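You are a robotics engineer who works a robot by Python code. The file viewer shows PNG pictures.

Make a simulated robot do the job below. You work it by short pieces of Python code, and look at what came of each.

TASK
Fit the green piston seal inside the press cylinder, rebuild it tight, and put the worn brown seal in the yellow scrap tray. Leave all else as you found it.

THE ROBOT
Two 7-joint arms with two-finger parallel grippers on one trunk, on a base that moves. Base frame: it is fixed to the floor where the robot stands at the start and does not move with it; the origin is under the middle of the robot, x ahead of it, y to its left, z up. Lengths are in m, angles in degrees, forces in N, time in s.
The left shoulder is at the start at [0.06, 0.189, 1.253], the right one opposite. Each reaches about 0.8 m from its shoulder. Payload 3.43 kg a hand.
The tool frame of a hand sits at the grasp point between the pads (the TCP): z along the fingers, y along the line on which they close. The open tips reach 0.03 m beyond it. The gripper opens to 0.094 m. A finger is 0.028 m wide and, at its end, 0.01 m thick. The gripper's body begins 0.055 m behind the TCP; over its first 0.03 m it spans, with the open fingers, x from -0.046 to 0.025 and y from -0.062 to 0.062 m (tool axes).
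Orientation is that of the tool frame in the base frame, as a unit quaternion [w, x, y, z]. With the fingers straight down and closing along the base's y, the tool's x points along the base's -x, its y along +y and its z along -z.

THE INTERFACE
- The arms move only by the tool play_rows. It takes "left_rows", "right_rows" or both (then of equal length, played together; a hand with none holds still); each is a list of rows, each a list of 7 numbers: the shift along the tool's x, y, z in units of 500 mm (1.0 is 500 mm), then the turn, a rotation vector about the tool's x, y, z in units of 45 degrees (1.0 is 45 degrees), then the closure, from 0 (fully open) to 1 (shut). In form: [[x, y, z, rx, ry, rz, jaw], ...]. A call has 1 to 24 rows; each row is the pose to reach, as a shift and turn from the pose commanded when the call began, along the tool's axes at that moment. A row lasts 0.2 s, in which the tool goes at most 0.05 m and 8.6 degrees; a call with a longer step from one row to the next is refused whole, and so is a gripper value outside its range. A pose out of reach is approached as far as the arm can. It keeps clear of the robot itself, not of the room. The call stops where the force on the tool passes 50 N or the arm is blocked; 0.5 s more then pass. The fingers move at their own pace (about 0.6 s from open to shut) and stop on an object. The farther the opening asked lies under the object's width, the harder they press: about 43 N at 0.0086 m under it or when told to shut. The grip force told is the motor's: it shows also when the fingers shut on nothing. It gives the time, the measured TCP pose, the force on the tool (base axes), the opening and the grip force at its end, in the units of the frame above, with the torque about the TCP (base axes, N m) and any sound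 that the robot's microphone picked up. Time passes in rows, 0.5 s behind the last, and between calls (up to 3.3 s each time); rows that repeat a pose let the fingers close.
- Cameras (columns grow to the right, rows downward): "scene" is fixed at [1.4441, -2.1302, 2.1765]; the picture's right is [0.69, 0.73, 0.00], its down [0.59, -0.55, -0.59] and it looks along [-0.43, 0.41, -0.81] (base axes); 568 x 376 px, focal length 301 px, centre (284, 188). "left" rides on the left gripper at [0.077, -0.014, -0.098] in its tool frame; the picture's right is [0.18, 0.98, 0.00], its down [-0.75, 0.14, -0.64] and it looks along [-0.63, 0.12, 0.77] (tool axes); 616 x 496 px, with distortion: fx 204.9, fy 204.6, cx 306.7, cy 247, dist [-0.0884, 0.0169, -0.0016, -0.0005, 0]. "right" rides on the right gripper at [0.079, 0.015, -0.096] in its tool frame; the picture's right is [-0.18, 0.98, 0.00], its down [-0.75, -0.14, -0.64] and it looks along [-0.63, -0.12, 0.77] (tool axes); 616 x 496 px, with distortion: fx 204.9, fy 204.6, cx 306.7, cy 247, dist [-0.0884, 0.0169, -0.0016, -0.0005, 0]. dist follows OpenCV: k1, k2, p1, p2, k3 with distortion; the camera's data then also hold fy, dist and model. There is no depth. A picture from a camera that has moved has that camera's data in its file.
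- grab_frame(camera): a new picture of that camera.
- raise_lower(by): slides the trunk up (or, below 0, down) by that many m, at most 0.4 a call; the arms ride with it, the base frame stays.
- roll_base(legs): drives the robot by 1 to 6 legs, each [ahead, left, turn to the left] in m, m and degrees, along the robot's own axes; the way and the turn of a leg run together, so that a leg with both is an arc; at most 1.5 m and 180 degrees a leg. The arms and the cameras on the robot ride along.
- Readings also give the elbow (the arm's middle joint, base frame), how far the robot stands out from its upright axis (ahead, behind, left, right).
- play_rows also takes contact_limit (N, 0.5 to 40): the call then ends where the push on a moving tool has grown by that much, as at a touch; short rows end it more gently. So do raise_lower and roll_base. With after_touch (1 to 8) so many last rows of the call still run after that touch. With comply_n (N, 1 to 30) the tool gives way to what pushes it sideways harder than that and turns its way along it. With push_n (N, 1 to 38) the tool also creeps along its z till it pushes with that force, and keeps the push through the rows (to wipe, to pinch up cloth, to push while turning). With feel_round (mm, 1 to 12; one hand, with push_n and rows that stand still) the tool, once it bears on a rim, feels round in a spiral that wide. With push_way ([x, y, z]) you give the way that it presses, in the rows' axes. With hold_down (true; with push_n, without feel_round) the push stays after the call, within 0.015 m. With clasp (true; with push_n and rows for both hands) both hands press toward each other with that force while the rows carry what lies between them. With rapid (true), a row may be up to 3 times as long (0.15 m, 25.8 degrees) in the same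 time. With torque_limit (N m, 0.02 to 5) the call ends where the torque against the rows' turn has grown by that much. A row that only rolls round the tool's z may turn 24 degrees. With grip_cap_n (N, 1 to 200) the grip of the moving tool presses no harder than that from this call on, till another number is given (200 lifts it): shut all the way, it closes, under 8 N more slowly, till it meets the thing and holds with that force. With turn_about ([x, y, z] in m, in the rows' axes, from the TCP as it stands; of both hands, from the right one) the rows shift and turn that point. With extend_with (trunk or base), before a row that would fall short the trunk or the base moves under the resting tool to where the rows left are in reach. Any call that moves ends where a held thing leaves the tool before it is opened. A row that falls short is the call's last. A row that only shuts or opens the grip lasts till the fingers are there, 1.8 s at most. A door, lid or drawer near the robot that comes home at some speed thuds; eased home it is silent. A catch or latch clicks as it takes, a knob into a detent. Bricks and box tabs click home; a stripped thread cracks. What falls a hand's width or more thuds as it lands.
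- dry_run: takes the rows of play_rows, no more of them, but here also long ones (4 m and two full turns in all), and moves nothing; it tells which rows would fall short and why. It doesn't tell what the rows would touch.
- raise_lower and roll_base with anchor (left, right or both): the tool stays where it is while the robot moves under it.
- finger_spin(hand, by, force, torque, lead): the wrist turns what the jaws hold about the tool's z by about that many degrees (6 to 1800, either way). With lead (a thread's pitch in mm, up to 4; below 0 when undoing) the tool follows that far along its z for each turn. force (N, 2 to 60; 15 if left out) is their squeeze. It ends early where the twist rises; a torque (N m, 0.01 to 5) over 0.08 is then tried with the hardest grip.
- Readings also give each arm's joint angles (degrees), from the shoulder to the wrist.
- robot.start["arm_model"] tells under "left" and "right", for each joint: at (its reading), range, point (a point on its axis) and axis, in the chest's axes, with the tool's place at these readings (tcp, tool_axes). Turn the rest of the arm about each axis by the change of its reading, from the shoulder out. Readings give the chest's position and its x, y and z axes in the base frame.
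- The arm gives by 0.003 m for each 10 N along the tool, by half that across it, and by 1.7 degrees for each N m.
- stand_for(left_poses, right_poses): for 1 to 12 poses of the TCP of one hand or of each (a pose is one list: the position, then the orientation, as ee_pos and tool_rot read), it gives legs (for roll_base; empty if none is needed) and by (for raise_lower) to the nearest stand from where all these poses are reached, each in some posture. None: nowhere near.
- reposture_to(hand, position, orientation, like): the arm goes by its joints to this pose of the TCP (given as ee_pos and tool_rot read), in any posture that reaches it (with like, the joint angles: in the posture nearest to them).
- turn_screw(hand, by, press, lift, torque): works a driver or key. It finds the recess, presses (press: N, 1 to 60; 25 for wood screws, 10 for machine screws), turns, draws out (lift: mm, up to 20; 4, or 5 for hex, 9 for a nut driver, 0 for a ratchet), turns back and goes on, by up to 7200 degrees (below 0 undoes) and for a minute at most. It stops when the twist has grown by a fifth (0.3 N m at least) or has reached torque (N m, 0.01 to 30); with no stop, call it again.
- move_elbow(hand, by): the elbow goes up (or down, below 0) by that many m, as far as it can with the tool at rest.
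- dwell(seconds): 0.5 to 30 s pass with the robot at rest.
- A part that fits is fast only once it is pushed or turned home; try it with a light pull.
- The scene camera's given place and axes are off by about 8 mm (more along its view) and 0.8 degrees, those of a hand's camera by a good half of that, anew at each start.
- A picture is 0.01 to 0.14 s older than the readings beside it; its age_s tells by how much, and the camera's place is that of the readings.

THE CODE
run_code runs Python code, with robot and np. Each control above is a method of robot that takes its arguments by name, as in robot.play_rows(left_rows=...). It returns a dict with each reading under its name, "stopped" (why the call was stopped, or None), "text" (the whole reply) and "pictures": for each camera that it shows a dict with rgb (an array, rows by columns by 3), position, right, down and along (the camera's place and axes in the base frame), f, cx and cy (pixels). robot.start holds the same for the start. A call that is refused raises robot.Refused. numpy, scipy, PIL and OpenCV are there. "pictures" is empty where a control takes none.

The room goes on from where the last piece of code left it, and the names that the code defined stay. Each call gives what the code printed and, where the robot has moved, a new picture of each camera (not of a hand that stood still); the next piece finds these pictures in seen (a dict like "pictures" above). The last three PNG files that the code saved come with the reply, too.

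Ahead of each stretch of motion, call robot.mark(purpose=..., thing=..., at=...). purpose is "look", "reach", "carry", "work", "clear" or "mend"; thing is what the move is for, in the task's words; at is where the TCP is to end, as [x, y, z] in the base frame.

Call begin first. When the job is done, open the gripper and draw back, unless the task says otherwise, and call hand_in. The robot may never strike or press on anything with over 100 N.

Request:
begin()

```text
The code runs in /workdir/runs/start0.
time_s: 0.0
left_ee_pos: [0.4532, 0.1791, 1.1324]
left_tool_rot: [-0.001, 0.0, 1.0, 0.0]
left_wrist_force: [0.1, 0.9, 0.0]
left_wrist_torque: [-0.04, 0.0, 0.02]
left_gripper_width: 0.0942
left_finger_force: 0.1
left_joint angles: [-1.4, 23.2, 11.3, 102.1, 0.0, 43.4, 1.4]
left_elbow: [0.2414, 0.1844, 1.5111]
right_ee_pos: [0.3253, -0.1313, 1.0714]
right_tool_rot: [-0.001, 0.0, 1.0, 0.001]
right_wrist_force: [0.0, -0.6, -0.7]
right_wrist_torque: [-0.01, 0.04, 0.02]
right_gripper_width: 0.0941
right_finger_force: 0.1
right_joint angles: [-12.3, 9.8, 24.8, 125.8, 0.0, 19.5, 12.3]
right_elbow: [0.2048, -0.1564, 1.5207]
trunk travel left (down, up): [-0.825, 0.165]
robot x, y, heading: [-0.0002, -0.0017, 0.1]
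stands out: [0.5, 0.23, 0.256, 0.267]
chest position: [0.0024, -0.0002, 1.253]
chest axes: [[1.0, 0.0, -0.0014], [0.0, 1.0, -0.0001], [0.0014, 0.0001, 1.0]]
at 0 s; pictures: scene, right, left
```

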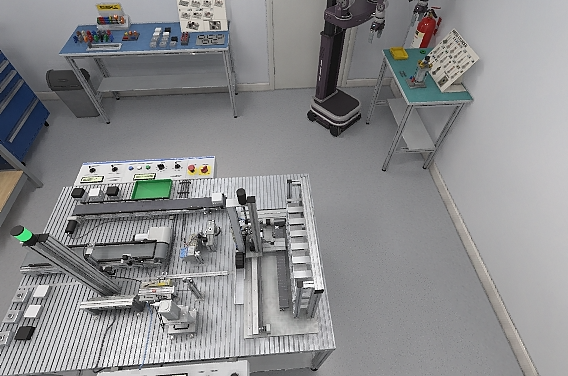

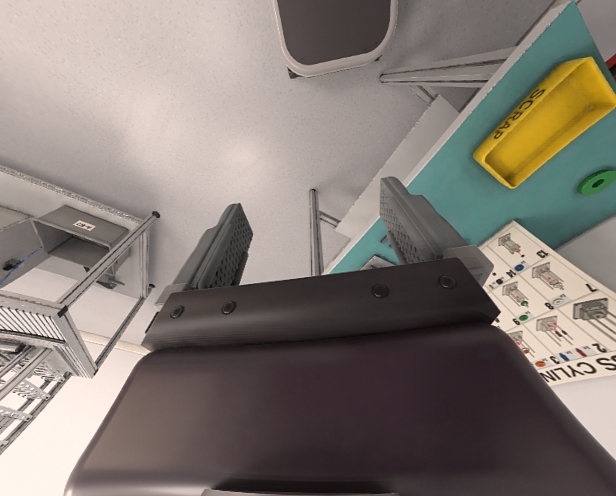

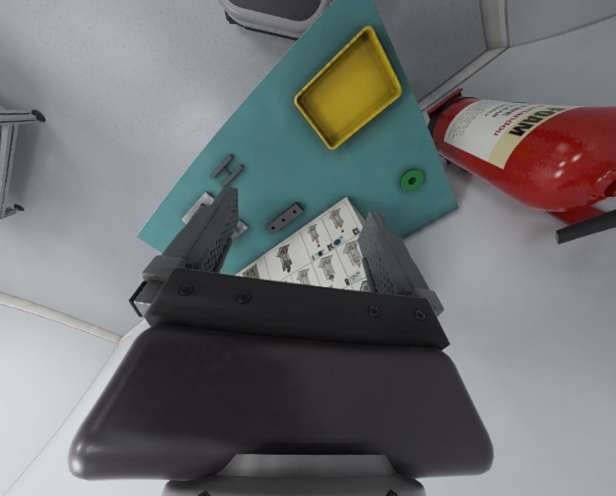

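```python
import cv2, os, json
from PIL import Image
print(robot.start.keys())
for k,v in robot.start['pictures'].items():
    print(k,{a:(b if a!='rgb' else b.shape) for a,b in v.items()})
print(robot.start['arm_model'])
def save(name,rgb,box=None,s=1):
    im=Image.fromarray(rgb)
    if box: im=im.crop(box)
    im=im.resize((int(im.width*s),int(im.height*s)),Image.LANCZOS)
    im.save(name)
P=robot.start['pictures']
save('a.png',P['scene']['rgb'],(300,0,500,180),6)
save('b.png',P['left']['rgb'],(120,0,480,320),3)
save('c.png',P['right']['rgb'],(330,0,616,400),3)
print(os.getcwd())
```

```text
dict_keys(['stopped', 'text', 'time_s', 'left_ee_pos', 'left_tool_rot', 'left_wrist_force', 'left_wrist_torque', 'left_gripper_width', 'left_finger_force', 'left_joint angles', 'left_elbow', 'right_ee_pos', 'right_tool_rot', 'right_wrist_force', 'right_wrist_torque', 'right_gripper_width', 'right_finger_force', 'right_joint angles', 'right_elbow', 'trunk travel left (down, up)', 'robot x, y, heading', 'stands out', 'chest position', 'chest axes', 'pictures', 'arm_model'])
scene {'position': array([ 1.4441, -2.1302,  2.1765]), 'right': array([0.687 , 0.7267, 0.    ]), 'down': array([ 0.5865, -0.5544, -0.5904]), 'along': array([-0.4291,  0.4056, -0.8071]), 'f': 300.9, 'cx': 284.0, 'cy': 188.0, 'age_s': 0.134, 'rgb': (376, 568, 3)}
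right {'position': array([ 0.2448, -0.1175,  1.1673]), 'right': array([0.1836, 0.983 , 0.001 ]), 'down': array([ 0.7545, -0.1416,  0.6408]), 'along': array([ 0.63  , -0.117 , -0.7677]), 'f': 204.9, 'cx': 306.7, 'cy': 247.0, 'fy': 204.6, 'dist': array([-0.0884,  0.0169, -0.0016, -0.0005,  0.    ]), 'model': 'radial', 'age_s': 0.124, 'rgb': (496, 616, 3)}
left {'position': array([0.376 , 0.1645, 1.2302]), 'right': array([-1.846e-01,  9.828e-01, -1.000e-04]), 'down': array([0.7547, 0.1418, 0.6405]), 'along': array([ 0.6295,  0.1182, -0.768 ]), 'f': 204.9, 'cx': 306.7, 'cy': 247.0, 'fy': 204.6, 'dist': array([-0.0884,  0.0169, -0.0016, -0.0005,  0.    ]), 'model': 'radial', 'age_s': 0.123, 'rgb': (496, 616, 3)}
{'left': {'at': [-1.4, 23.19, 11.27, 102.15, -0.01, 43.37, 1.4], 'range': [[-129.0, 129.0], [-18.0, 155.0], [-26.0, 95.0], [2.0, 147.0], [-164.0, 164.0], [-115.0, 55.0], [-172.0, 172.0]], 'point': [[0.0584, 0.1887, -0.0995], [0.0582, 0.1887, 0.0005], [0.1205, 0.1871, 0.1465], [0.2387, 0.1842, 0.258], [0.3234, 0.1821, 0.219], [0.4499, 0.1791, 0.0856], [0.4501, 0.1791, 0.0156]], 'axis': [[-0.0014, -0.0001, 1.0], [0.0244, 0.9997, 0.0002], [0.0244, 0.9997, 0.0002], [0.0244, 0.9997, 0.0002], [-0.6878, 0.0167, 0.7257], [0.0245, 0.9997, 0.0002], [-0.0019, -0.0002, 1.0]], 'slides': [False, False, False, False, False, False, False], 'tcp': [0.4503, 0.1791, -0.1194], 'tool_axes': [[-1.0, 0.0001, -0.0019], [0.0001, 1.0, 0.0002], [0.0019, 0.0002, -1.0]]}, 'right': {'at': [-12.27, 9.85, 24.81, 125.81, -0.02, 19.51, 12.29], 'range': [[-129.0, 129.0], [-18.0, 155.0], [-26.0, 95.0], [2.0, 147.0], [-164.0, 164.0], [-115.0, 55.0], [-172.0, 172.0]], 'point': [[0.0584, -0.189, -0.0995], [0.0582, -0.189, 0.0005], [0.0845, -0.1833, 0.1569], [0.2005, -0.158, 0.268], [0.2608, -0.1449, 0.1981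], [0.3211, -0.1318, 0.0248], [0.3212, -0.1318, -0.0452]], 'axis': [[0.0014, 0.0001, -1.0], [-0.2126, 0.9771, -0.0002], [-0.2126, 0.9771, -0.0002], [-0.2126, 0.9771, -0.0002], [0.328, 0.0712, -0.942], [-0.2129, 0.9771, -0.0003], [0.0018, 0.0001, -1.0]], 'slides': [False, False, False, False, False, False, False], 'tcp': [0.3215, -0.1318, -0.1802], 'tool_axes': [[-1.0, -0.0001, -0.0018], [-0.0001, 1.0, 0.0001], [0.0018, 0.0001, -1.0]]}}
/workdir/runs/start0
at 0 s; pictures: a.png, b.png, c.png
```

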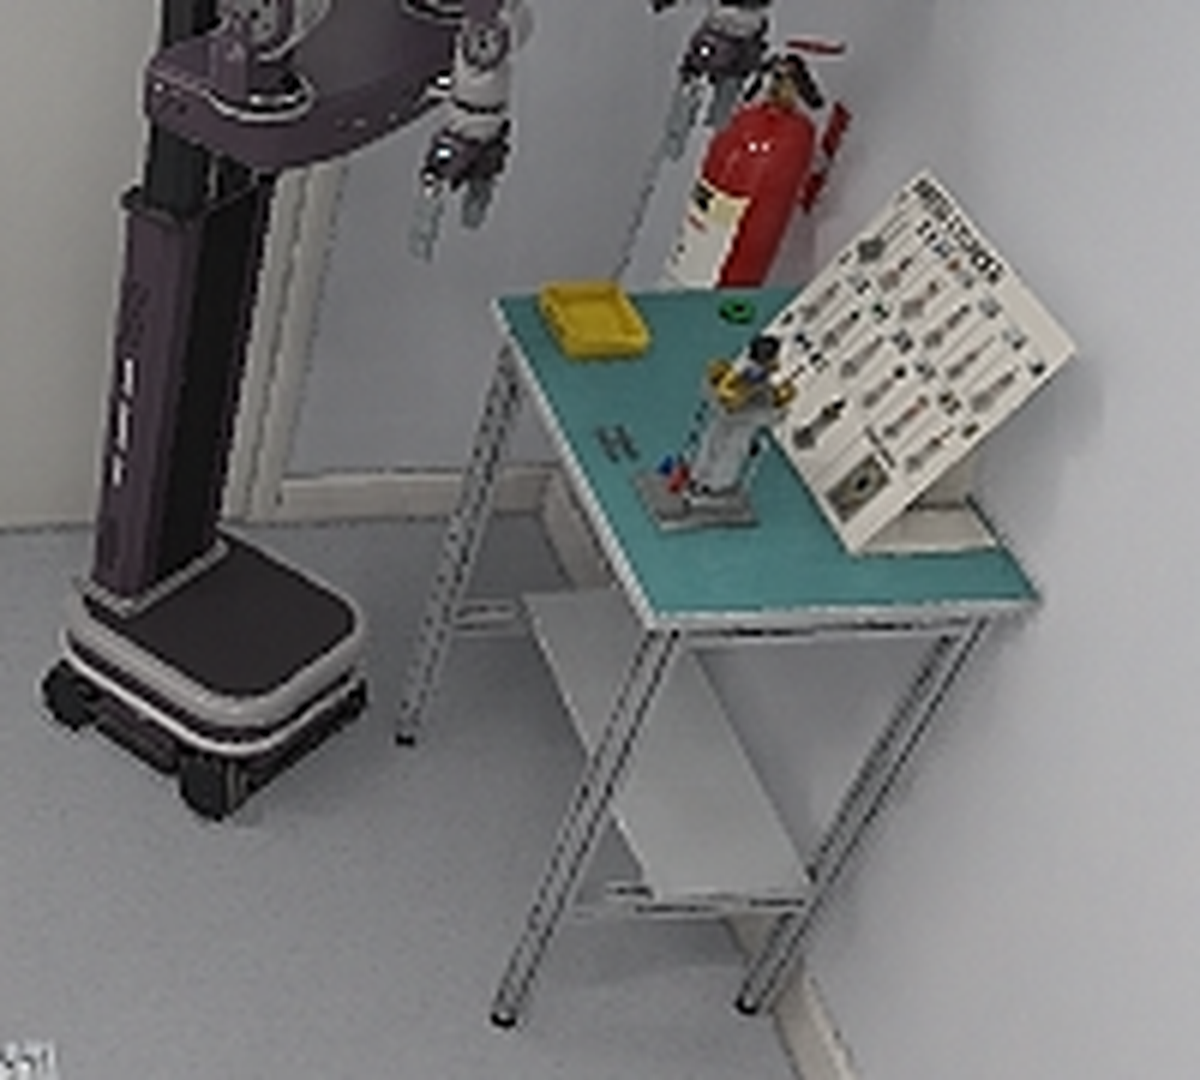

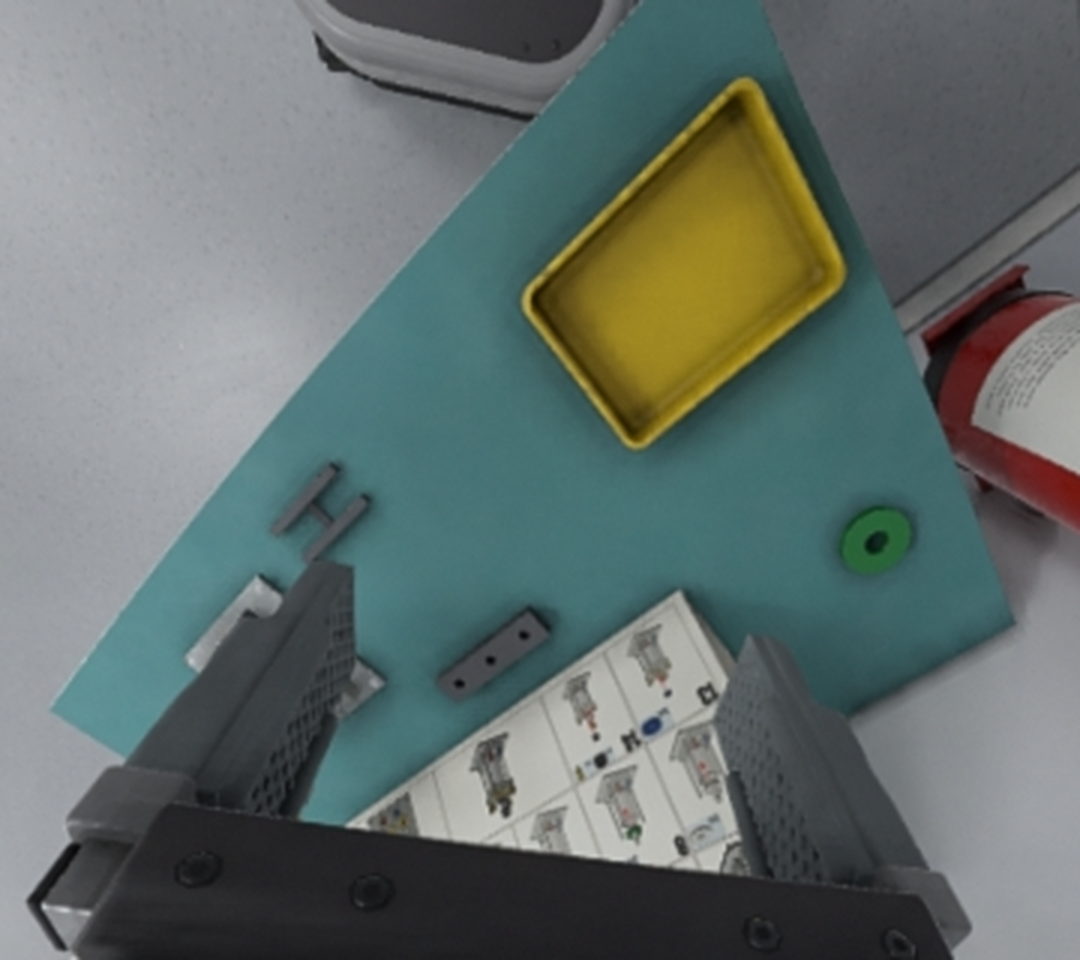

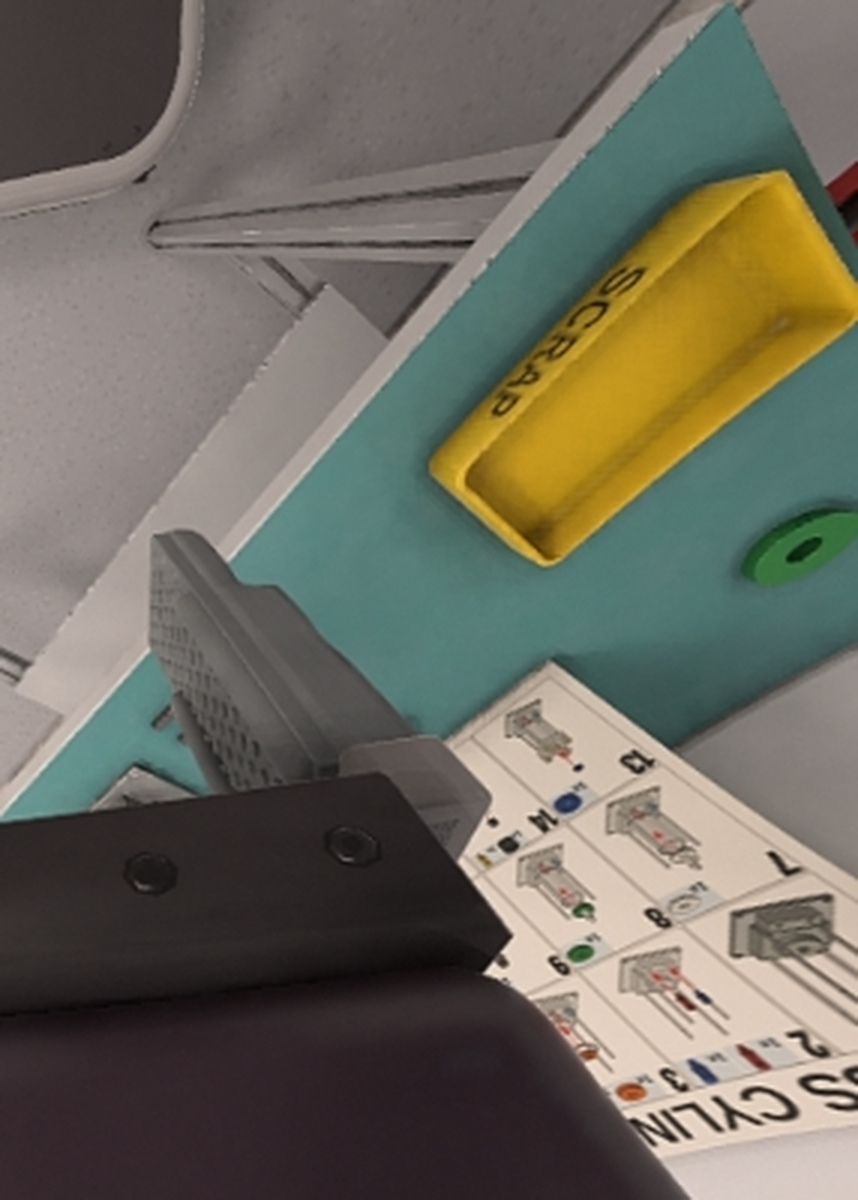

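```python
from scipy.spatial.transform import Rotation as Rot, Slerp
np.set_printoptions(precision=4,suppress=True,linewidth=160)
def ray(c,u,v):
    if 'dist' in c:
        K=np.array([[c['f'],0,c['cx']],[0,c['fy'],c['cy']],[0,0,1]])
        p=cv2.undistortPointsIter(np.array([[[u,v]]],float),K,np.array(c['dist']),None,None,(cv2.TERM_CRITERIA_COUNT|cv2.TERM_CRITERIA_EPS,100,1e-10))[0,0]
    else:
        p=[(u-c['cx'])/c['f'],(v-c['cy'])/c['f']]
    d=p[0]*np.array(c['right'])+p[1]*np.array(c['down'])+np.array(c['along'])
    return np.array(c['position']),d/np.linalg.norm(d)
def onz(c,u,v,z):
    o,d=ray(c,u,v); return o+d*(z-o[2])/d[2]
def proj(c,X):
    X=np.atleast_2d(X)-c['position']
    x=X@c['right'];y=X@c['down'];z=X@c['along']
    x=x/z;y=y/z
    if 'dist' in c:
        k1,k2,p1,p2,k3=c['dist'];r=x*x+y*y;f=1+k1*r+k2*r*r
        x,y=x*f+2*p1*x*y+p2*(r+2*x*x),y*f+p1*(r+2*y*y)+2*p2*x*y
        return np.c_[x*c['f']+c['cx'],y*c['fy']+c['cy']]
    return np.c_[x*c['f']+c['cx'],y*c['f']+c['cy']]
def tri(*obs):
    A=np.zeros((3,3));b=np.zeros(3);rs=[]
    for c,u,v in obs:
        o,d=ray(c,u,v);M=np.eye(3)-np.outer(d,d);A+=M;b+=M@o;rs.append((o,M))
    X=np.linalg.solve(A,b)
    return X,[round(float(np.linalg.norm(M@(X-o))),4) for o,M in rs]
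S,L,R=P['scene'],P['left'],P['right']
print('green',tri((S,300+738/6,310/6),(L,120+877/3,540/3),(R,330+803/3,548/3)))
print('green LR',tri((L,120+877/3,540/3),(R,330+803/3,548/3)))
print('board corner',tri((L,120+681/3,591/3),(R,330+552/3,661/3)))
print('tray corner',tri((L,120+525/3,298/3),(R,330+432/3,465/3)))
print('tray corner2',tri((L,120+638/3,448/3),(R,330+552/3,566/3)))
print('table corner',tri((S,300+497/6,300/6),(R,330+733/3,4/3)))
print('table corner r',tri((S,300+655/6,617/6),(L,120+52/3,710/3)))
for z in [0.78,0.8,0.82,0.85]:
    print(z,[onz(S,300+u/6,v/6,z) for u,v in [(497,300),(655,617),(1040,597),(700,500)]])
```

```text
green (array([0.4843, 0.416 , 0.807 ]), [0.0143, 0.0103, 0.0101])
green LR (array([0.4859, 0.4173, 0.8155]), [0.007, 0.007])
board corner (array([0.5536, 0.2924, 0.8119]), [0.0064, 0.0064])
tray corner (array([0.3938, 0.1515, 0.8093]), [0.0071, 0.0071])
tray corner2 (array([0.4575, 0.2315, 0.8347]), [0.0062, 0.0062])
table corner (array([0.2154, 0.2263, 0.7804]), [0.0115, 0.0115])
table corner r (array([ 0.7797, -0.2494,  0.7902]), [0.0084, 0.0084])
0.78 [array([0.214 , 0.2095, 0.78  ]), array([ 0.7691, -0.2431,  0.78  ]), array([1.0708, 0.1315, 0.78  ]), array([0.6777, 0.0023, 0.78  ])]
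0.8 [array([0.2316, 0.176 , 0.8   ]), array([ 0.7788, -0.2702,  0.8   ]), array([1.0762, 0.0991, 0.8   ]), array([ 0.6887, -0.0283,  0.8   ])]
0.82 [array([0.2492, 0.1424, 0.82  ]), array([ 0.7885, -0.2972,  0.82  ]), array([1.0815, 0.0667, 0.82  ]), array([ 0.6997, -0.0588,  0.82  ])]
0.85 [array([0.2756, 0.0922, 0.85  ]), array([ 0.803 , -0.3377,  0.85  ]), array([1.0895, 0.0181, 0.85  ]), array([ 0.7162, -0.1046,  0.85  ])]
at 0 s; pictures: none, as the robot has not moved
```

```python
def grab(cam,n=1):
    fr=[robot.grab_frame(camera=cam) for _ in range(n)]
    c=dict(fr[-1]['pictures'][cam])
    if n>1: c['rgb']=np.mean([f['pictures'][cam]['rgb'].astype(float) for f in fr],0).round().astype(np.uint8)
    return c
r=robot.grab_frame(camera='scene'); print(r.keys()); print(r['text'])
S=grab('scene',6)
save('a.png',S['rgb'],(395,20,485,100),13)
A=np.array([0.22,0.21]);U=np.array([0.77,-0.638]);V=np.array([0.638,0.77])
def tb(p): return np.array([(p[:2]-A)@U,(p[:2]-A)@V,p[2]])
for nm,(u,v,z) in {'wheelFR':(225,815,0),'wheelBR':(60,725,0),'wheelFL':(355,730,0),'legL':(405,742,0),'legR':(503,1022,0),'legRB':(748,1010,0),'boardR':(855,552,0.79),'plate1':(660,528,0.79),'plate2':(757,524,0.79),'plate3':(632,475,0.79)}.items():
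    p=onz(S,300+u/6,v/6,z);print(nm,p,tb(p))
for nm,(u,v) in {'knob':(765,348),'boardTR':(1078,352),'boardTL':(922,170)}.items():
    for z in [0.95,1.0,1.05,1.1,1.15]:
        p=onz(S,300+u/6,v/6,z);print(nm,p,tb(p))
```

```text
dict_keys(['stopped', 'text', 'taken', 'pictures'])
taken
wheelFR [ 0.1821 -0.1817  0.    ] [ 0.2207 -0.3258  0.    ]
wheelBR [-0.1695 -0.2217  0.    ] [-0.0245 -0.5809  0.    ]
wheelFL [0.2005 0.1505 0.    ] [ 0.023  -0.0582  0.    ]
legL [0.281  0.1899 0.    ] [0.0598 0.0234 0.    ]
legR [ 0.7802 -0.2163  0.    ] [0.7033 0.0292 0.    ]
legRB [1.0298 0.0832 0.    ] [0.7045 0.4191 0.    ]
boardR [0.8742 0.0328 0.79  ] [0.6167 0.2809 0.79  ]
plate1 [ 0.6807 -0.1008  0.79  ] [0.5531 0.0546 0.79  ]
plate2 [ 0.7601 -0.0048  0.79  ] [0.5529 0.1791 0.79  ]
plate3 [ 0.5933 -0.0299  0.79  ] [0.4405 0.0535 0.79  ]
knob [0.6557 0.0731 0.95  ] [0.4228 0.1726 0.95  ]
knob [ 0.6878 -0.0167  1.    ] [0.5048 0.1239 1.    ]
knob [ 0.72   -0.1065  1.05  ] [0.5869 0.0753 1.05  ]
knob [ 0.7521 -0.1963  1.1   ] [0.6689 0.0266 1.1   ]
knob [ 0.7842 -0.2861  1.15  ] [ 0.751 -0.022  1.15 ]
boardTR [0.9244 0.3445 0.95  ] [0.4566 0.553  0.95  ]
boardTR [0.9456 0.2436 1.    ] [0.5373 0.4888 1.    ]
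boardTR [0.9668 0.1427 1.05  ] [0.618  0.4246 1.05  ]
boardTR [0.988  0.0418 1.1   ] [0.6986 0.3605 1.1   ]
boardTR [ 1.0092 -0.0591  1.15  ] [0.7793 0.2963 1.15  ]
boardTL [0.5675 0.6256 0.95  ] [0.0024 0.5417 0.95  ]
boardTL [0.6032 0.5132 1.    ] [0.1016 0.478  1.    ]
boardTL [0.639  0.4009 1.05  ] [0.2008 0.4143 1.05  ]
boardTL [0.6747 0.2886 1.1   ] [0.3    0.3506 1.1   ]
boardTL [0.7104 0.1762 1.15  ] [0.3992 0.2869 1.15  ]
at 0 s; pictures: a.png
```

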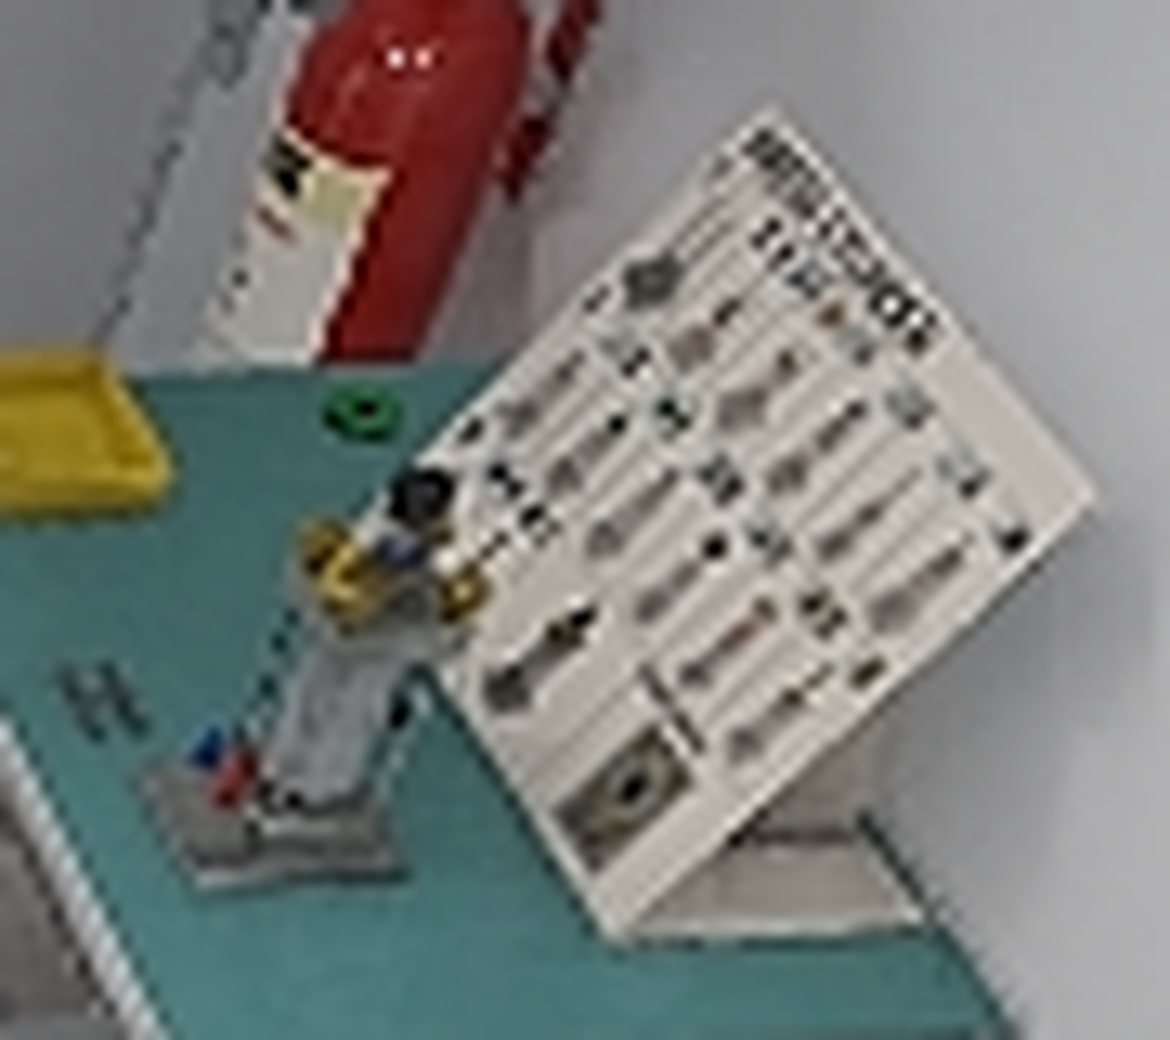

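```python
robot.mark(purpose='reach',thing='press cylinder',at=[0.63,-0.096,1.07])
r=robot.roll_base(legs=[[0.184,-0.387,50.3]])
print(r['text'])
```

```text
time_s: 2.8
left_ee_pos: [0.4754, 0.1949, 1.132]
left_tool_rot: [0.0, -0.422, 0.907, -0.002]
left_wrist_force: [-0.4, 0.5, -0.2]
left_wrist_torque: [0.01, 0.0, 0.01]
left_gripper_width: 0.0942
left_finger_force: 0.0
left_joint angles: [-1.4, 23.1, 11.3, 102.2, 0.0, 43.4, 1.4]
left_elbow: [0.3358, 0.0361, 1.5068]
right_ee_pos: [0.6311, -0.1044, 1.0709]
right_tool_rot: [0.0, -0.422, 0.906, -0.001]
right_wrist_force: [0.2, -0.2, -0.3]
right_wrist_torque: [0.01, -0.02, 0.0]
right_gripper_width: 0.0941
right_finger_force: 0.2
right_joint angles: [-12.2, 9.8, 24.8, 125.9, 0.0, 19.6, 12.2]
right_elbow: [0.573, -0.2155, 1.5202]
trunk travel left (down, up): [-0.825, 0.165]
robot x, y, heading: [0.3237, -0.2678, 49.9]
stands out: [0.498, 0.263, 0.262, 0.265]
chest position: [0.3216, -0.2662, 1.2519]
chest axes: [[0.6446, 0.7645, -0.0008], [-0.7645, 0.6446, -0.0015], [-0.0006, 0.0015, 1.0]]
at 3 s; pictures: scene, right, left
```

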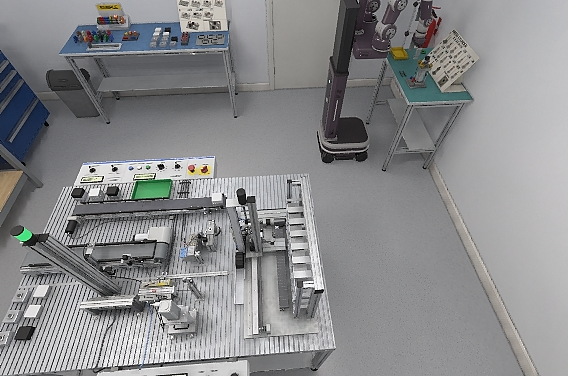

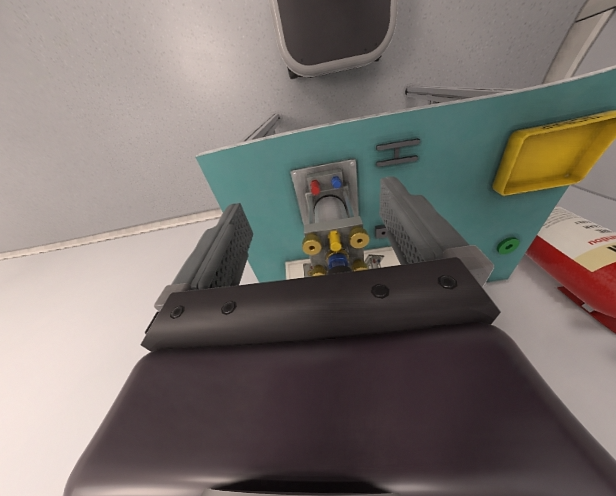

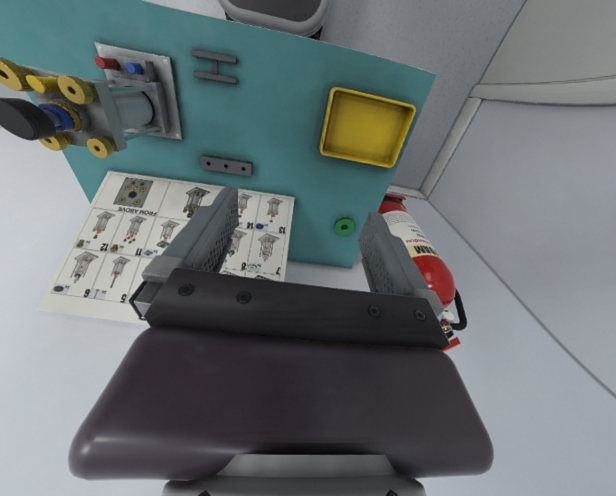

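```python
L1=grab('left',6);R1=grab('right',6)
def saver(name,rgb,box=None,s=1):
    im=Image.fromarray(rgb)
    if box: im=im.crop(box)
    im=im.resize((int(im.width*s),int(im.height*s)),Image.LANCZOS).rotate(180)
    im.save(name)
save('a.png',L1['rgb'],(0,20,270,190),5)
save('b.png',R1['rgb'],(270,120,440,290),6)
saver('c.png',L1['rgb'],(30,160,310,330),5)
```

```text
at 3 s; pictures: a.png, b.png, c.png
```

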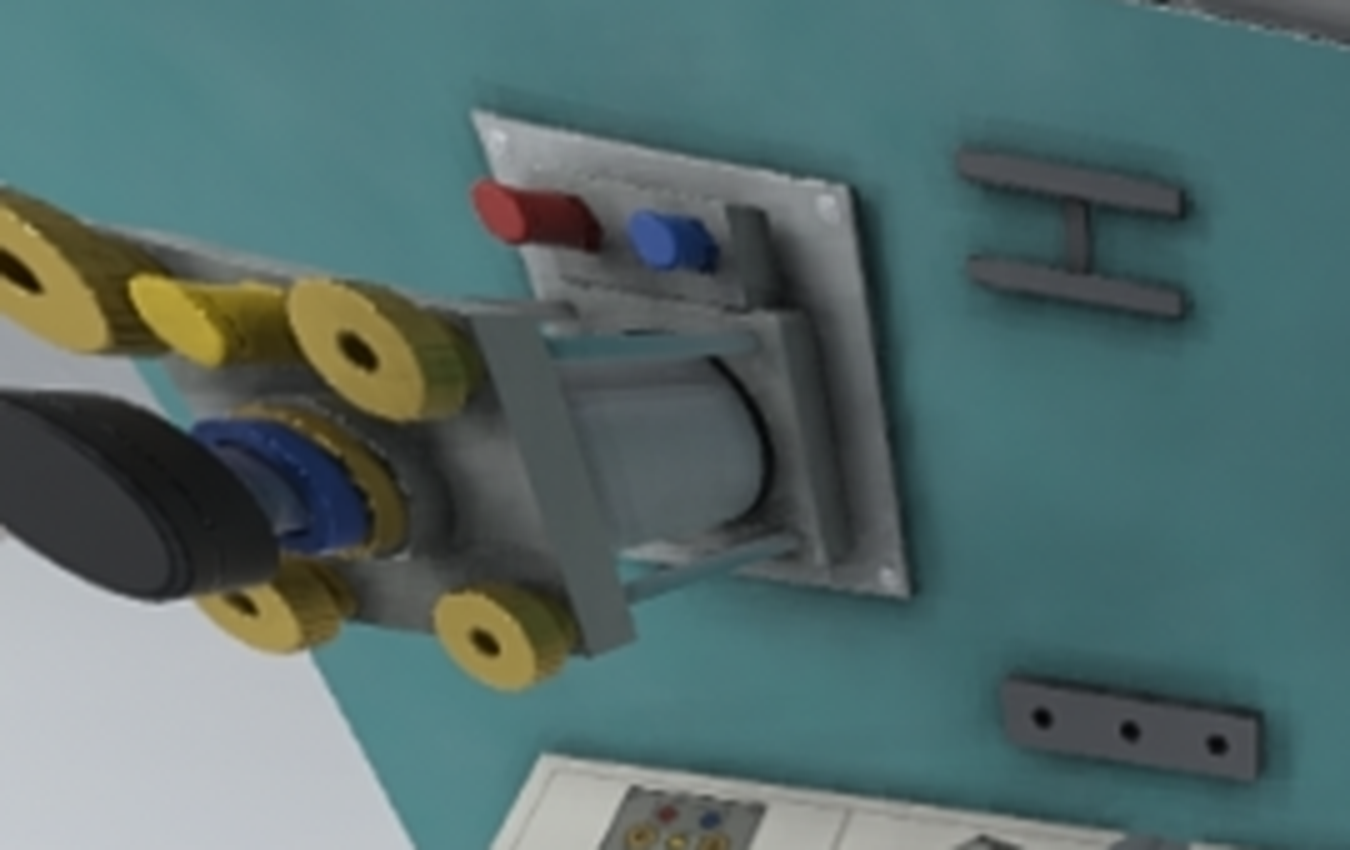

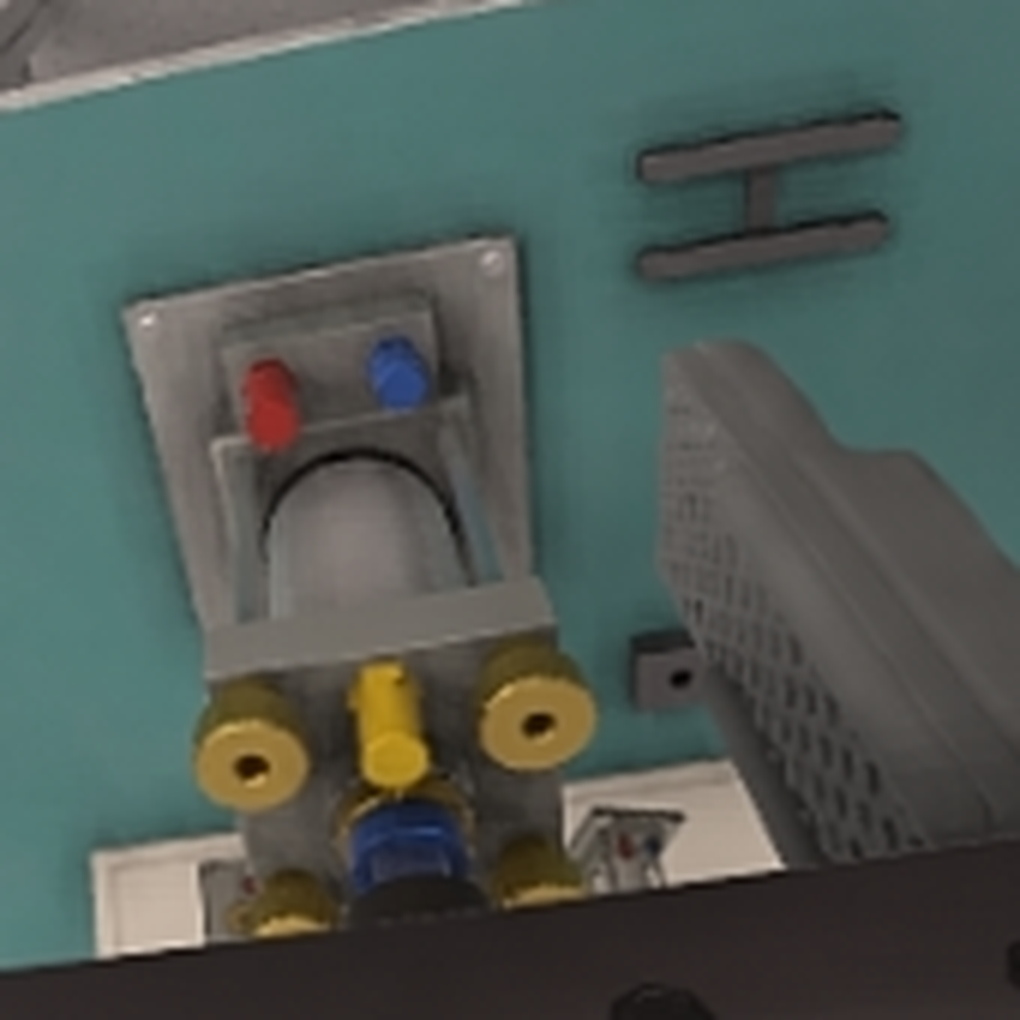

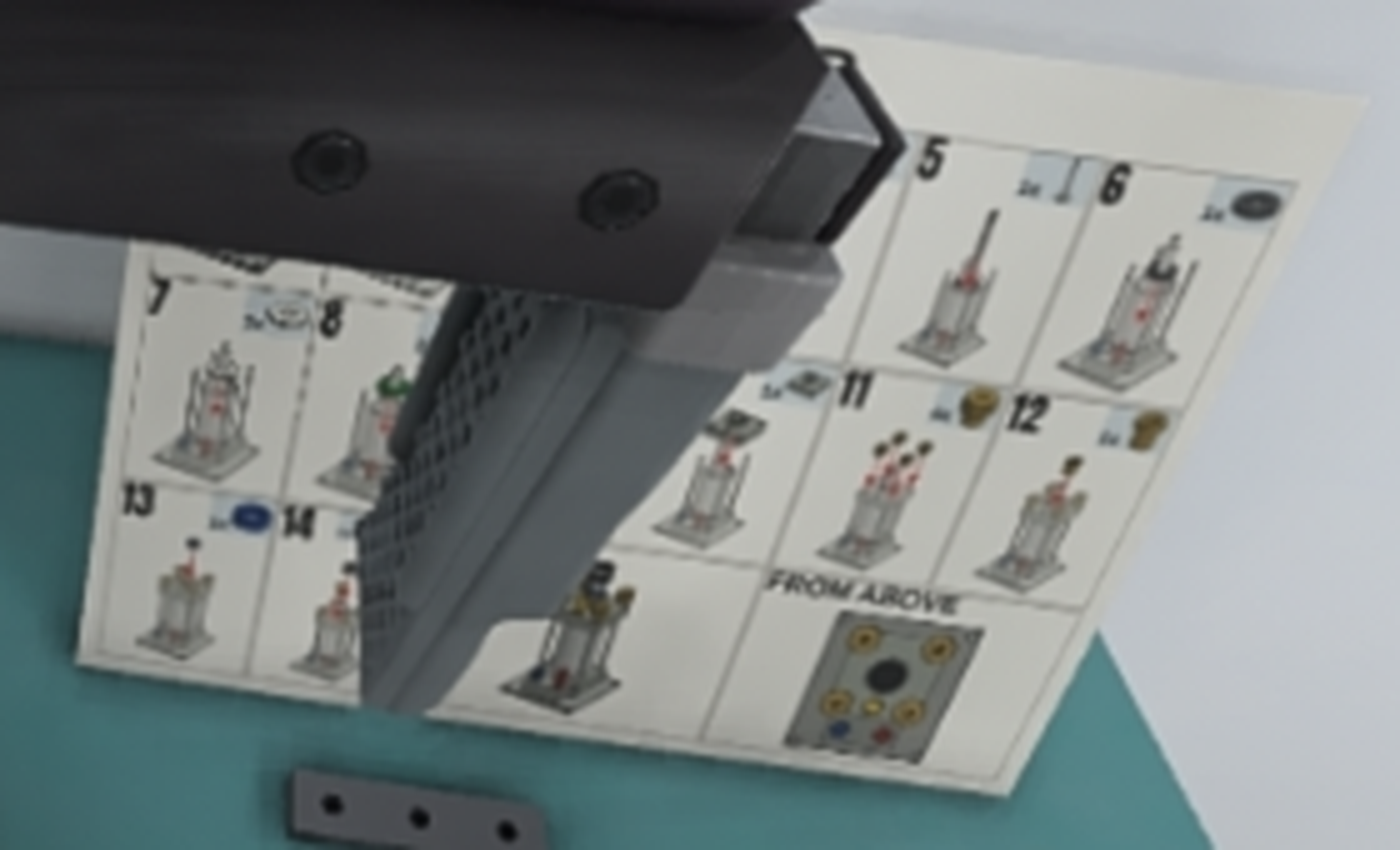

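```python
W0=np.array([0.3237,-0.2678,0]);RW=Rot.from_euler('z',49.9,degrees=True)
def toW(p): return RW.inv().apply(np.array(p,float)-W0)
def toB(p): return RW.apply(np.array(p,float))+W0
def camW(c):
    c=dict(c)
    if c.get('W'): return c
    c['position']=toW(c['position'])
    for k in ('right','down','along'): c[k]=RW.inv().apply(np.array(c[k],float))
    c['W']=True
    return c
def q2R(q): return Rot.from_quat([q[1],q[2],q[3],q[0]])
def R2q(R): x,y,z,w=R.as_quat(); return [w,x,y,z]
last=r
def pose(h,rr=None):
    rr=rr or last
    return toW(rr[h+'_ee_pos']),RW.inv()*q2R(rr[h+'_tool_rot'])
DOWN=Rot.from_matrix(np.array([[-1,0,0],[0,1,0],[0,0,-1]]).T)
def ori(yaw=0,pitch=0,roll=0):
    # yaw about vertical; pitch>0 swings the fingers ahead; roll about tool z
    return Rot.from_euler('z',yaw,degrees=True)*Rot.from_euler('y',-pitch,degrees=True)*DOWN*Rot.from_euler('z',roll,degrees=True)
GW=0.0942
def jw(w): return float(np.clip(1-w/GW,0,1))
JAW={'left':0.0,'right':0.0}
def path(h,wps,step=0.04,ang=7.5,blend=0.025,n=None,start=None,ease=True):
    # wps: list of (pos,Rot or None,jaw or None); returns list of (pos,Rot,jaw), corners rounded
    p,Rr=start or pose(h);j=JAW[h]
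    Ps=[np.array(p)];Rs=[Rr];Js=[j]
    for w in wps:
        w=list(w)+[None]*(3-len(w))
        Ps.append(Ps[-1] if w[0] is None else np.array(w[0],float));Rs.append(Rs[-1] if w[1] is None else w[1]);Js.append(Js[-1] if w[2] is None else w[2])
    Ps=np.array(Ps)
    c=[max(np.linalg.norm(Ps[i+1]-Ps[i])/step,np.degrees((Rs[i].inv()*Rs[i+1]).magnitude())/ang,1e-3) for i in range(len(Ps)-1)]
    s=np.r_[0,np.cumsum(c)]
    sl=Slerp(s,Rot.concatenate(Rs))
    def posat(t):
        for i in range(1,len(s)-1):
            la=np.linalg.norm(Ps[i]-Ps[i-1]);lb=np.linalg.norm(Ps[i+1]-Ps[i])
            if la<1e-6 or lb<1e-6 or blend<=0: continue
            b=min(blend,la*0.45,lb*0.45);ta=b/la*c[i-1];tb_=b/lb*c[i]
            if s[i]-ta<t<s[i]+tb_:
                k=0.5*(t-s[i]+ta)/ta if t<s[i] else 0.5+0.5*(t-s[i])/tb_
                a0=Ps[i]+(Ps[i-1]-Ps[i])*b/la;a1=Ps[i]+(Ps[i+1]-Ps[i])*b/lb
                return (1-k)**2*a0+2*k*(1-k)*Ps[i]+k*k*a1
        return np.array([np.interp(t,s,Ps[:,k]) for k in range(3)])
    N=n or int(np.ceil(s[-1]+(1.0 if ease and s[-1]>1 else 0)))
    N=max(N,1)
    w=np.ones(N)
    if ease and N>=3: w[0]=0.55;w[-1]=0.45
    ts=np.minimum(np.cumsum(w)/w.sum()*s[-1],s[-1])
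    return [(posat(t),sl(t),float(np.interp(t,s,Js))) for t in ts]
def rows_of(h,tr,start=None):
    p0,R0=start or pose(h)
    return [[float(x) for x in list(R0.inv().apply(p-p0)/0.5)+list(np.degrees((R0.inv()*Rr).as_rotvec())/45)+[j]] for p,Rr,j in tr]
LOG=[]
def show(rr,hs=('left','right')):
    print('t',rr['time_s'],'stopped:',rr['stopped'])
    for h in hs:
        p,Rr=pose(h,rr)
        print(h,'p',p,'z',Rr.apply([0,0,1]),'y',Rr.apply([0,1,0]),'F',RW.inv().apply(rr[h+'_wrist_force']).round(1),'T',RW.inv().apply(rr[h+'_wrist_torque']).round(2),'w',rr[h+'_gripper_width'],'gf',rr[h+'_finger_force'],'q',rr[h+'_joint angles'])
    known=('time_s','left_','right_','trunk travel','robot x','stands out','chest ')
    for ln in rr['text'].split('\n'):
        if not ln.startswith(known): print('  >>',ln)
def play(trs,quiet=False,**kw):
    global last
    N=max(len(t) for t in trs.values())
    trs={h:t+[t[-1]]*(N-len(t)) for h,t in trs.items()}
    k=int(np.ceil(N/24));sz=int(np.ceil(N/k));st={h:pose(h) for h in trs}
    for i in range(0,N,sz):
        args={h+'_rows':rows_of(h,t[i:i+sz],st[h]) for h,t in trs.items()}
        last=robot.play_rows(**args,**kw)
        for h,t in trs.items():
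            e=t[min(i+sz,N)-1];JAW[h]=e[2];st[h]=(e[0],e[1])
        if last['stopped']: break
    if not quiet: show(last,tuple(trs))
    return last
def go(h,wps,step=0.04,ang=7.5,blend=0.025,n=None,ease=True,**kw):
    return play({h:path(h,wps,step,ang,blend,n,ease=ease)},**kw)
def dry(h,wps):
    tr=[(np.array(w[0],float),w[1],0.0) for w in wps]
    print(robot.dry_run(**{h+'_rows':rows_of(h,tr)})['text'])
def mark(purpose,thing,at): robot.mark(purpose=purpose,thing=thing,at=[float(x) for x in toB(at)])
def snap(h,n=3):
    c=camW(grab(h,n));c['hand']=h
    if h!='scene': c['tcp']=pose(h)
    return c
show(last)
L1=camW(L1);R1=camW(R1);L1['tcp']=pose('left');R1['tcp']=pose('right');L1['hand']='left';R1['hand']='right'
def a(u,v): return (L1,u/5,20+v/5)
def b(u,v): return (R1,270+u/6,120+v/6)
for nm,o in {'nutFL':(a(358,349),b(538,723)),'nutFR':(a(12,270),b(251,767)),'yel':(a(178,321),b(395,760)),'red':(a(500,213),b(274,425)),'blue':(a(655,241),b(402,384)),'scrFR':(a(498,138),b(148,320)),'scrFL':(a(827,207),b(492,261)),'hole':(a(1043,718),b(682,679)),'capFLtop':(a(472,317),b(556,624))}.items():
    print(nm,tri(*o))
dry('left',[([0.58,0.03,1.08],ori(0,55))])
```

```text
t 2.8 stopped: None
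left p [0.4516 0.182  1.132 ] z [-0.0017 -0.0036 -1.    ] y [-0.      1.     -0.0036] F [ 0.1  0.6 -0.2] T [ 0.01 -0.01  0.01] w 0.0942 gf 0.0 q [-1.4, 23.1, 11.3, 102.2, 0.0, 43.4, 1.4]
right p [ 0.323  -0.1299  1.0709] z [-0.0008 -0.0018 -1.    ] y [-0.0009  1.     -0.0018] F [-0.  -0.3 -0.3] T [-0.01 -0.02  0.  ] w 0.0941 gf 0.2 q [-12.2, 9.8, 24.8, 125.9, 0.0, 19.6, 12.2]
nutFL (array([ 0.4148, -0.0813,  0.9679]), [0.0044, 0.0044])
nutFR (array([ 0.4165, -0.1426,  0.9665]), [0.0042, 0.0042])
yel (array([ 0.4166, -0.112 ,  0.9712]), [0.0045, 0.0045])
red (array([ 0.3911, -0.1302,  0.8559]), [0.0054, 0.0054])
blue (array([ 0.3906, -0.0941,  0.8456]), [0.0057, 0.0057])
scrFR (array([ 0.3747, -0.1642,  0.8038]), [0.0057, 0.0057])
scrFL (array([ 0.3749, -0.0618,  0.8064]), [0.006, 0.006])
hole (array([ 0.5323, -0.0017,  0.814 ]), [0.0048, 0.0048])
capFLtop (array([ 0.407 , -0.0729,  0.9453]), [0.005, 0.005])
every row is in reach
at 3 s; pictures: scene
```

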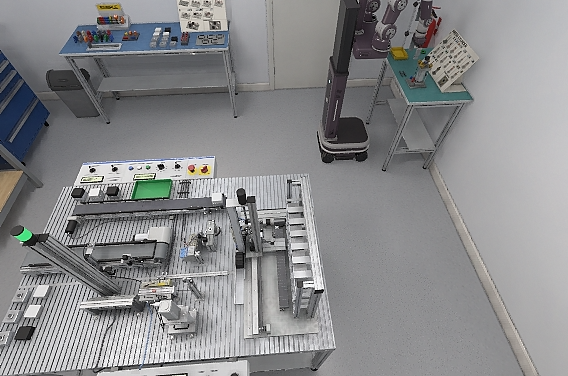

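```python
def c3(u,v): return (310-u/5,330-v/5)
print(onz(L1,*c3(78,662),0.8),onz(L1,*c3(1008,797),0.8),onz(L1,*c3(1368,98),1.05))
# tool->camera nominal
def cam_ext(c):
    p,Rr=c['tcp'];M=np.array([c['right'],c['down'],c['along']]).T
    return Rr.inv().apply(c['position']-p),Rr.inv().as_matrix()@M
EXT={'left':cam_ext(L1),'right':cam_ext(R1)}
print(EXT)
def vcam(h,p,Rr):
    t,M=EXT[h];c=dict(L1);c['position']=np.array(p)+Rr.apply(t);M=Rr.as_matrix()@M
    c['right'],c['down'],c['along']=M.T;return c
def bp(s,t): return np.array([0.585+0.14*t,0.18-0.41*s,0.8+0.25*t])
for p,pit,yaw in [([0.59,0.02,1.08],55,0),([0.60,0.02,1.07],60,0),([0.61,0.02,1.06],62,-5)]:
    c=vcam('left',p,ori(yaw,pit));print(c['position'])
    print(proj(c,[bp(s,t) for t in (0,0.3,0.6,0.88) for s in (0,0.5,1)]).round().reshape(4,6))
```

```text
[0.588  0.1782 0.8   ] [ 0.5925 -0.2422  0.8   ] [ 0.7662 -0.2647  1.05  ]
{'left': (array([ 0.0771, -0.0145, -0.0972]), array([[ 0.1847, -0.7532, -0.6314],
       [ 0.9828,  0.1412,  0.1192],
       [-0.0007, -0.6426,  0.7662]])), 'right': (array([ 0.0797,  0.0145, -0.0967]), array([[-0.186 , -0.7527, -0.6315],
       [ 0.9826, -0.1426, -0.1192],
       [-0.0004, -0.6427,  0.7662]]))}
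[0.4661 0.0055 1.0726]
[[   766.   -342.    300.   -799.  -7818. -12277.]
 [   510.     42.    284.    -32.   -228.   -348.]
 [   459.    143.    272.     97.     43.     52.]
 [   426.    208.    265.    178.     85.    151.]]
[0.4773 0.0055 1.0518]
[[   1724.   -1442.     310.   -5021. -177578. -262665.]
 [    553.      15.     281.     -81.    -973.   -1123.]
 [    474.     139.     270.      87.      -2.      25.]
 [    433.     208.     264.     176.      71.     146.]]
[0.4872 0.0161 1.0376]
[[  10776.  -11419.     191.  -13783.  -95162. -134366.]
 [    649.     -44.     281.     -96.    -583.    -675.]
 [    503.     140.     274.      91.      30.      53.]
 [    453.     215.     270.     182.      89.     156.]]
at 3 s; pictures: none, as the robot has not moved
```

```python
mark('look','build sheet of the press cylinder',[0.625,0.0,1.06])
go('left',[([0.56,0.06,1.07],ori(0,22))])
L2=snap('left',4)
go('left',[([0.625,0.0,1.06],ori(0,46))])
L3=snap('left',4)
saver('a.png',L2['rgb'],(0,0,616,300),2.5)
saver('b.png',L3['rgb'],(0,0,616,300),2.5)
```

```text
t 4.5 stopped: None
left p [0.5605 0.0573 1.0668] z [ 0.3741  0.0035 -0.9274] y [-0.0006  1.      0.0035] F [-0.7  0.2 -0.4] T [-0.02 -0.01 -0.01] w 0.0942 gf 0.0 q [-17.4, 37.6, 15.8, 87.2, -20.3, 19.6, 35.4]
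  >> left joints allow a turn about the tool's z of: [210.0, -140.0]
t 6.7 stopped: None
left p [0.6241 0.0008 1.0642] z [ 0.7198 -0.003  -0.6941] y [ 0.0033  1.     -0.0009] F [ 0.6 -0.3  0.3] T [ 0.01  0.03 -0.01] w 0.0942 gf 0.0 q [-24.2, 28.7, 57.2, 48.0, -81.4, 17.4, 98.3]
  >> left joints allow a turn about the tool's z of: [310.0, -110.0]
at 7 s; pictures: scene, left, a.png, b.png
```

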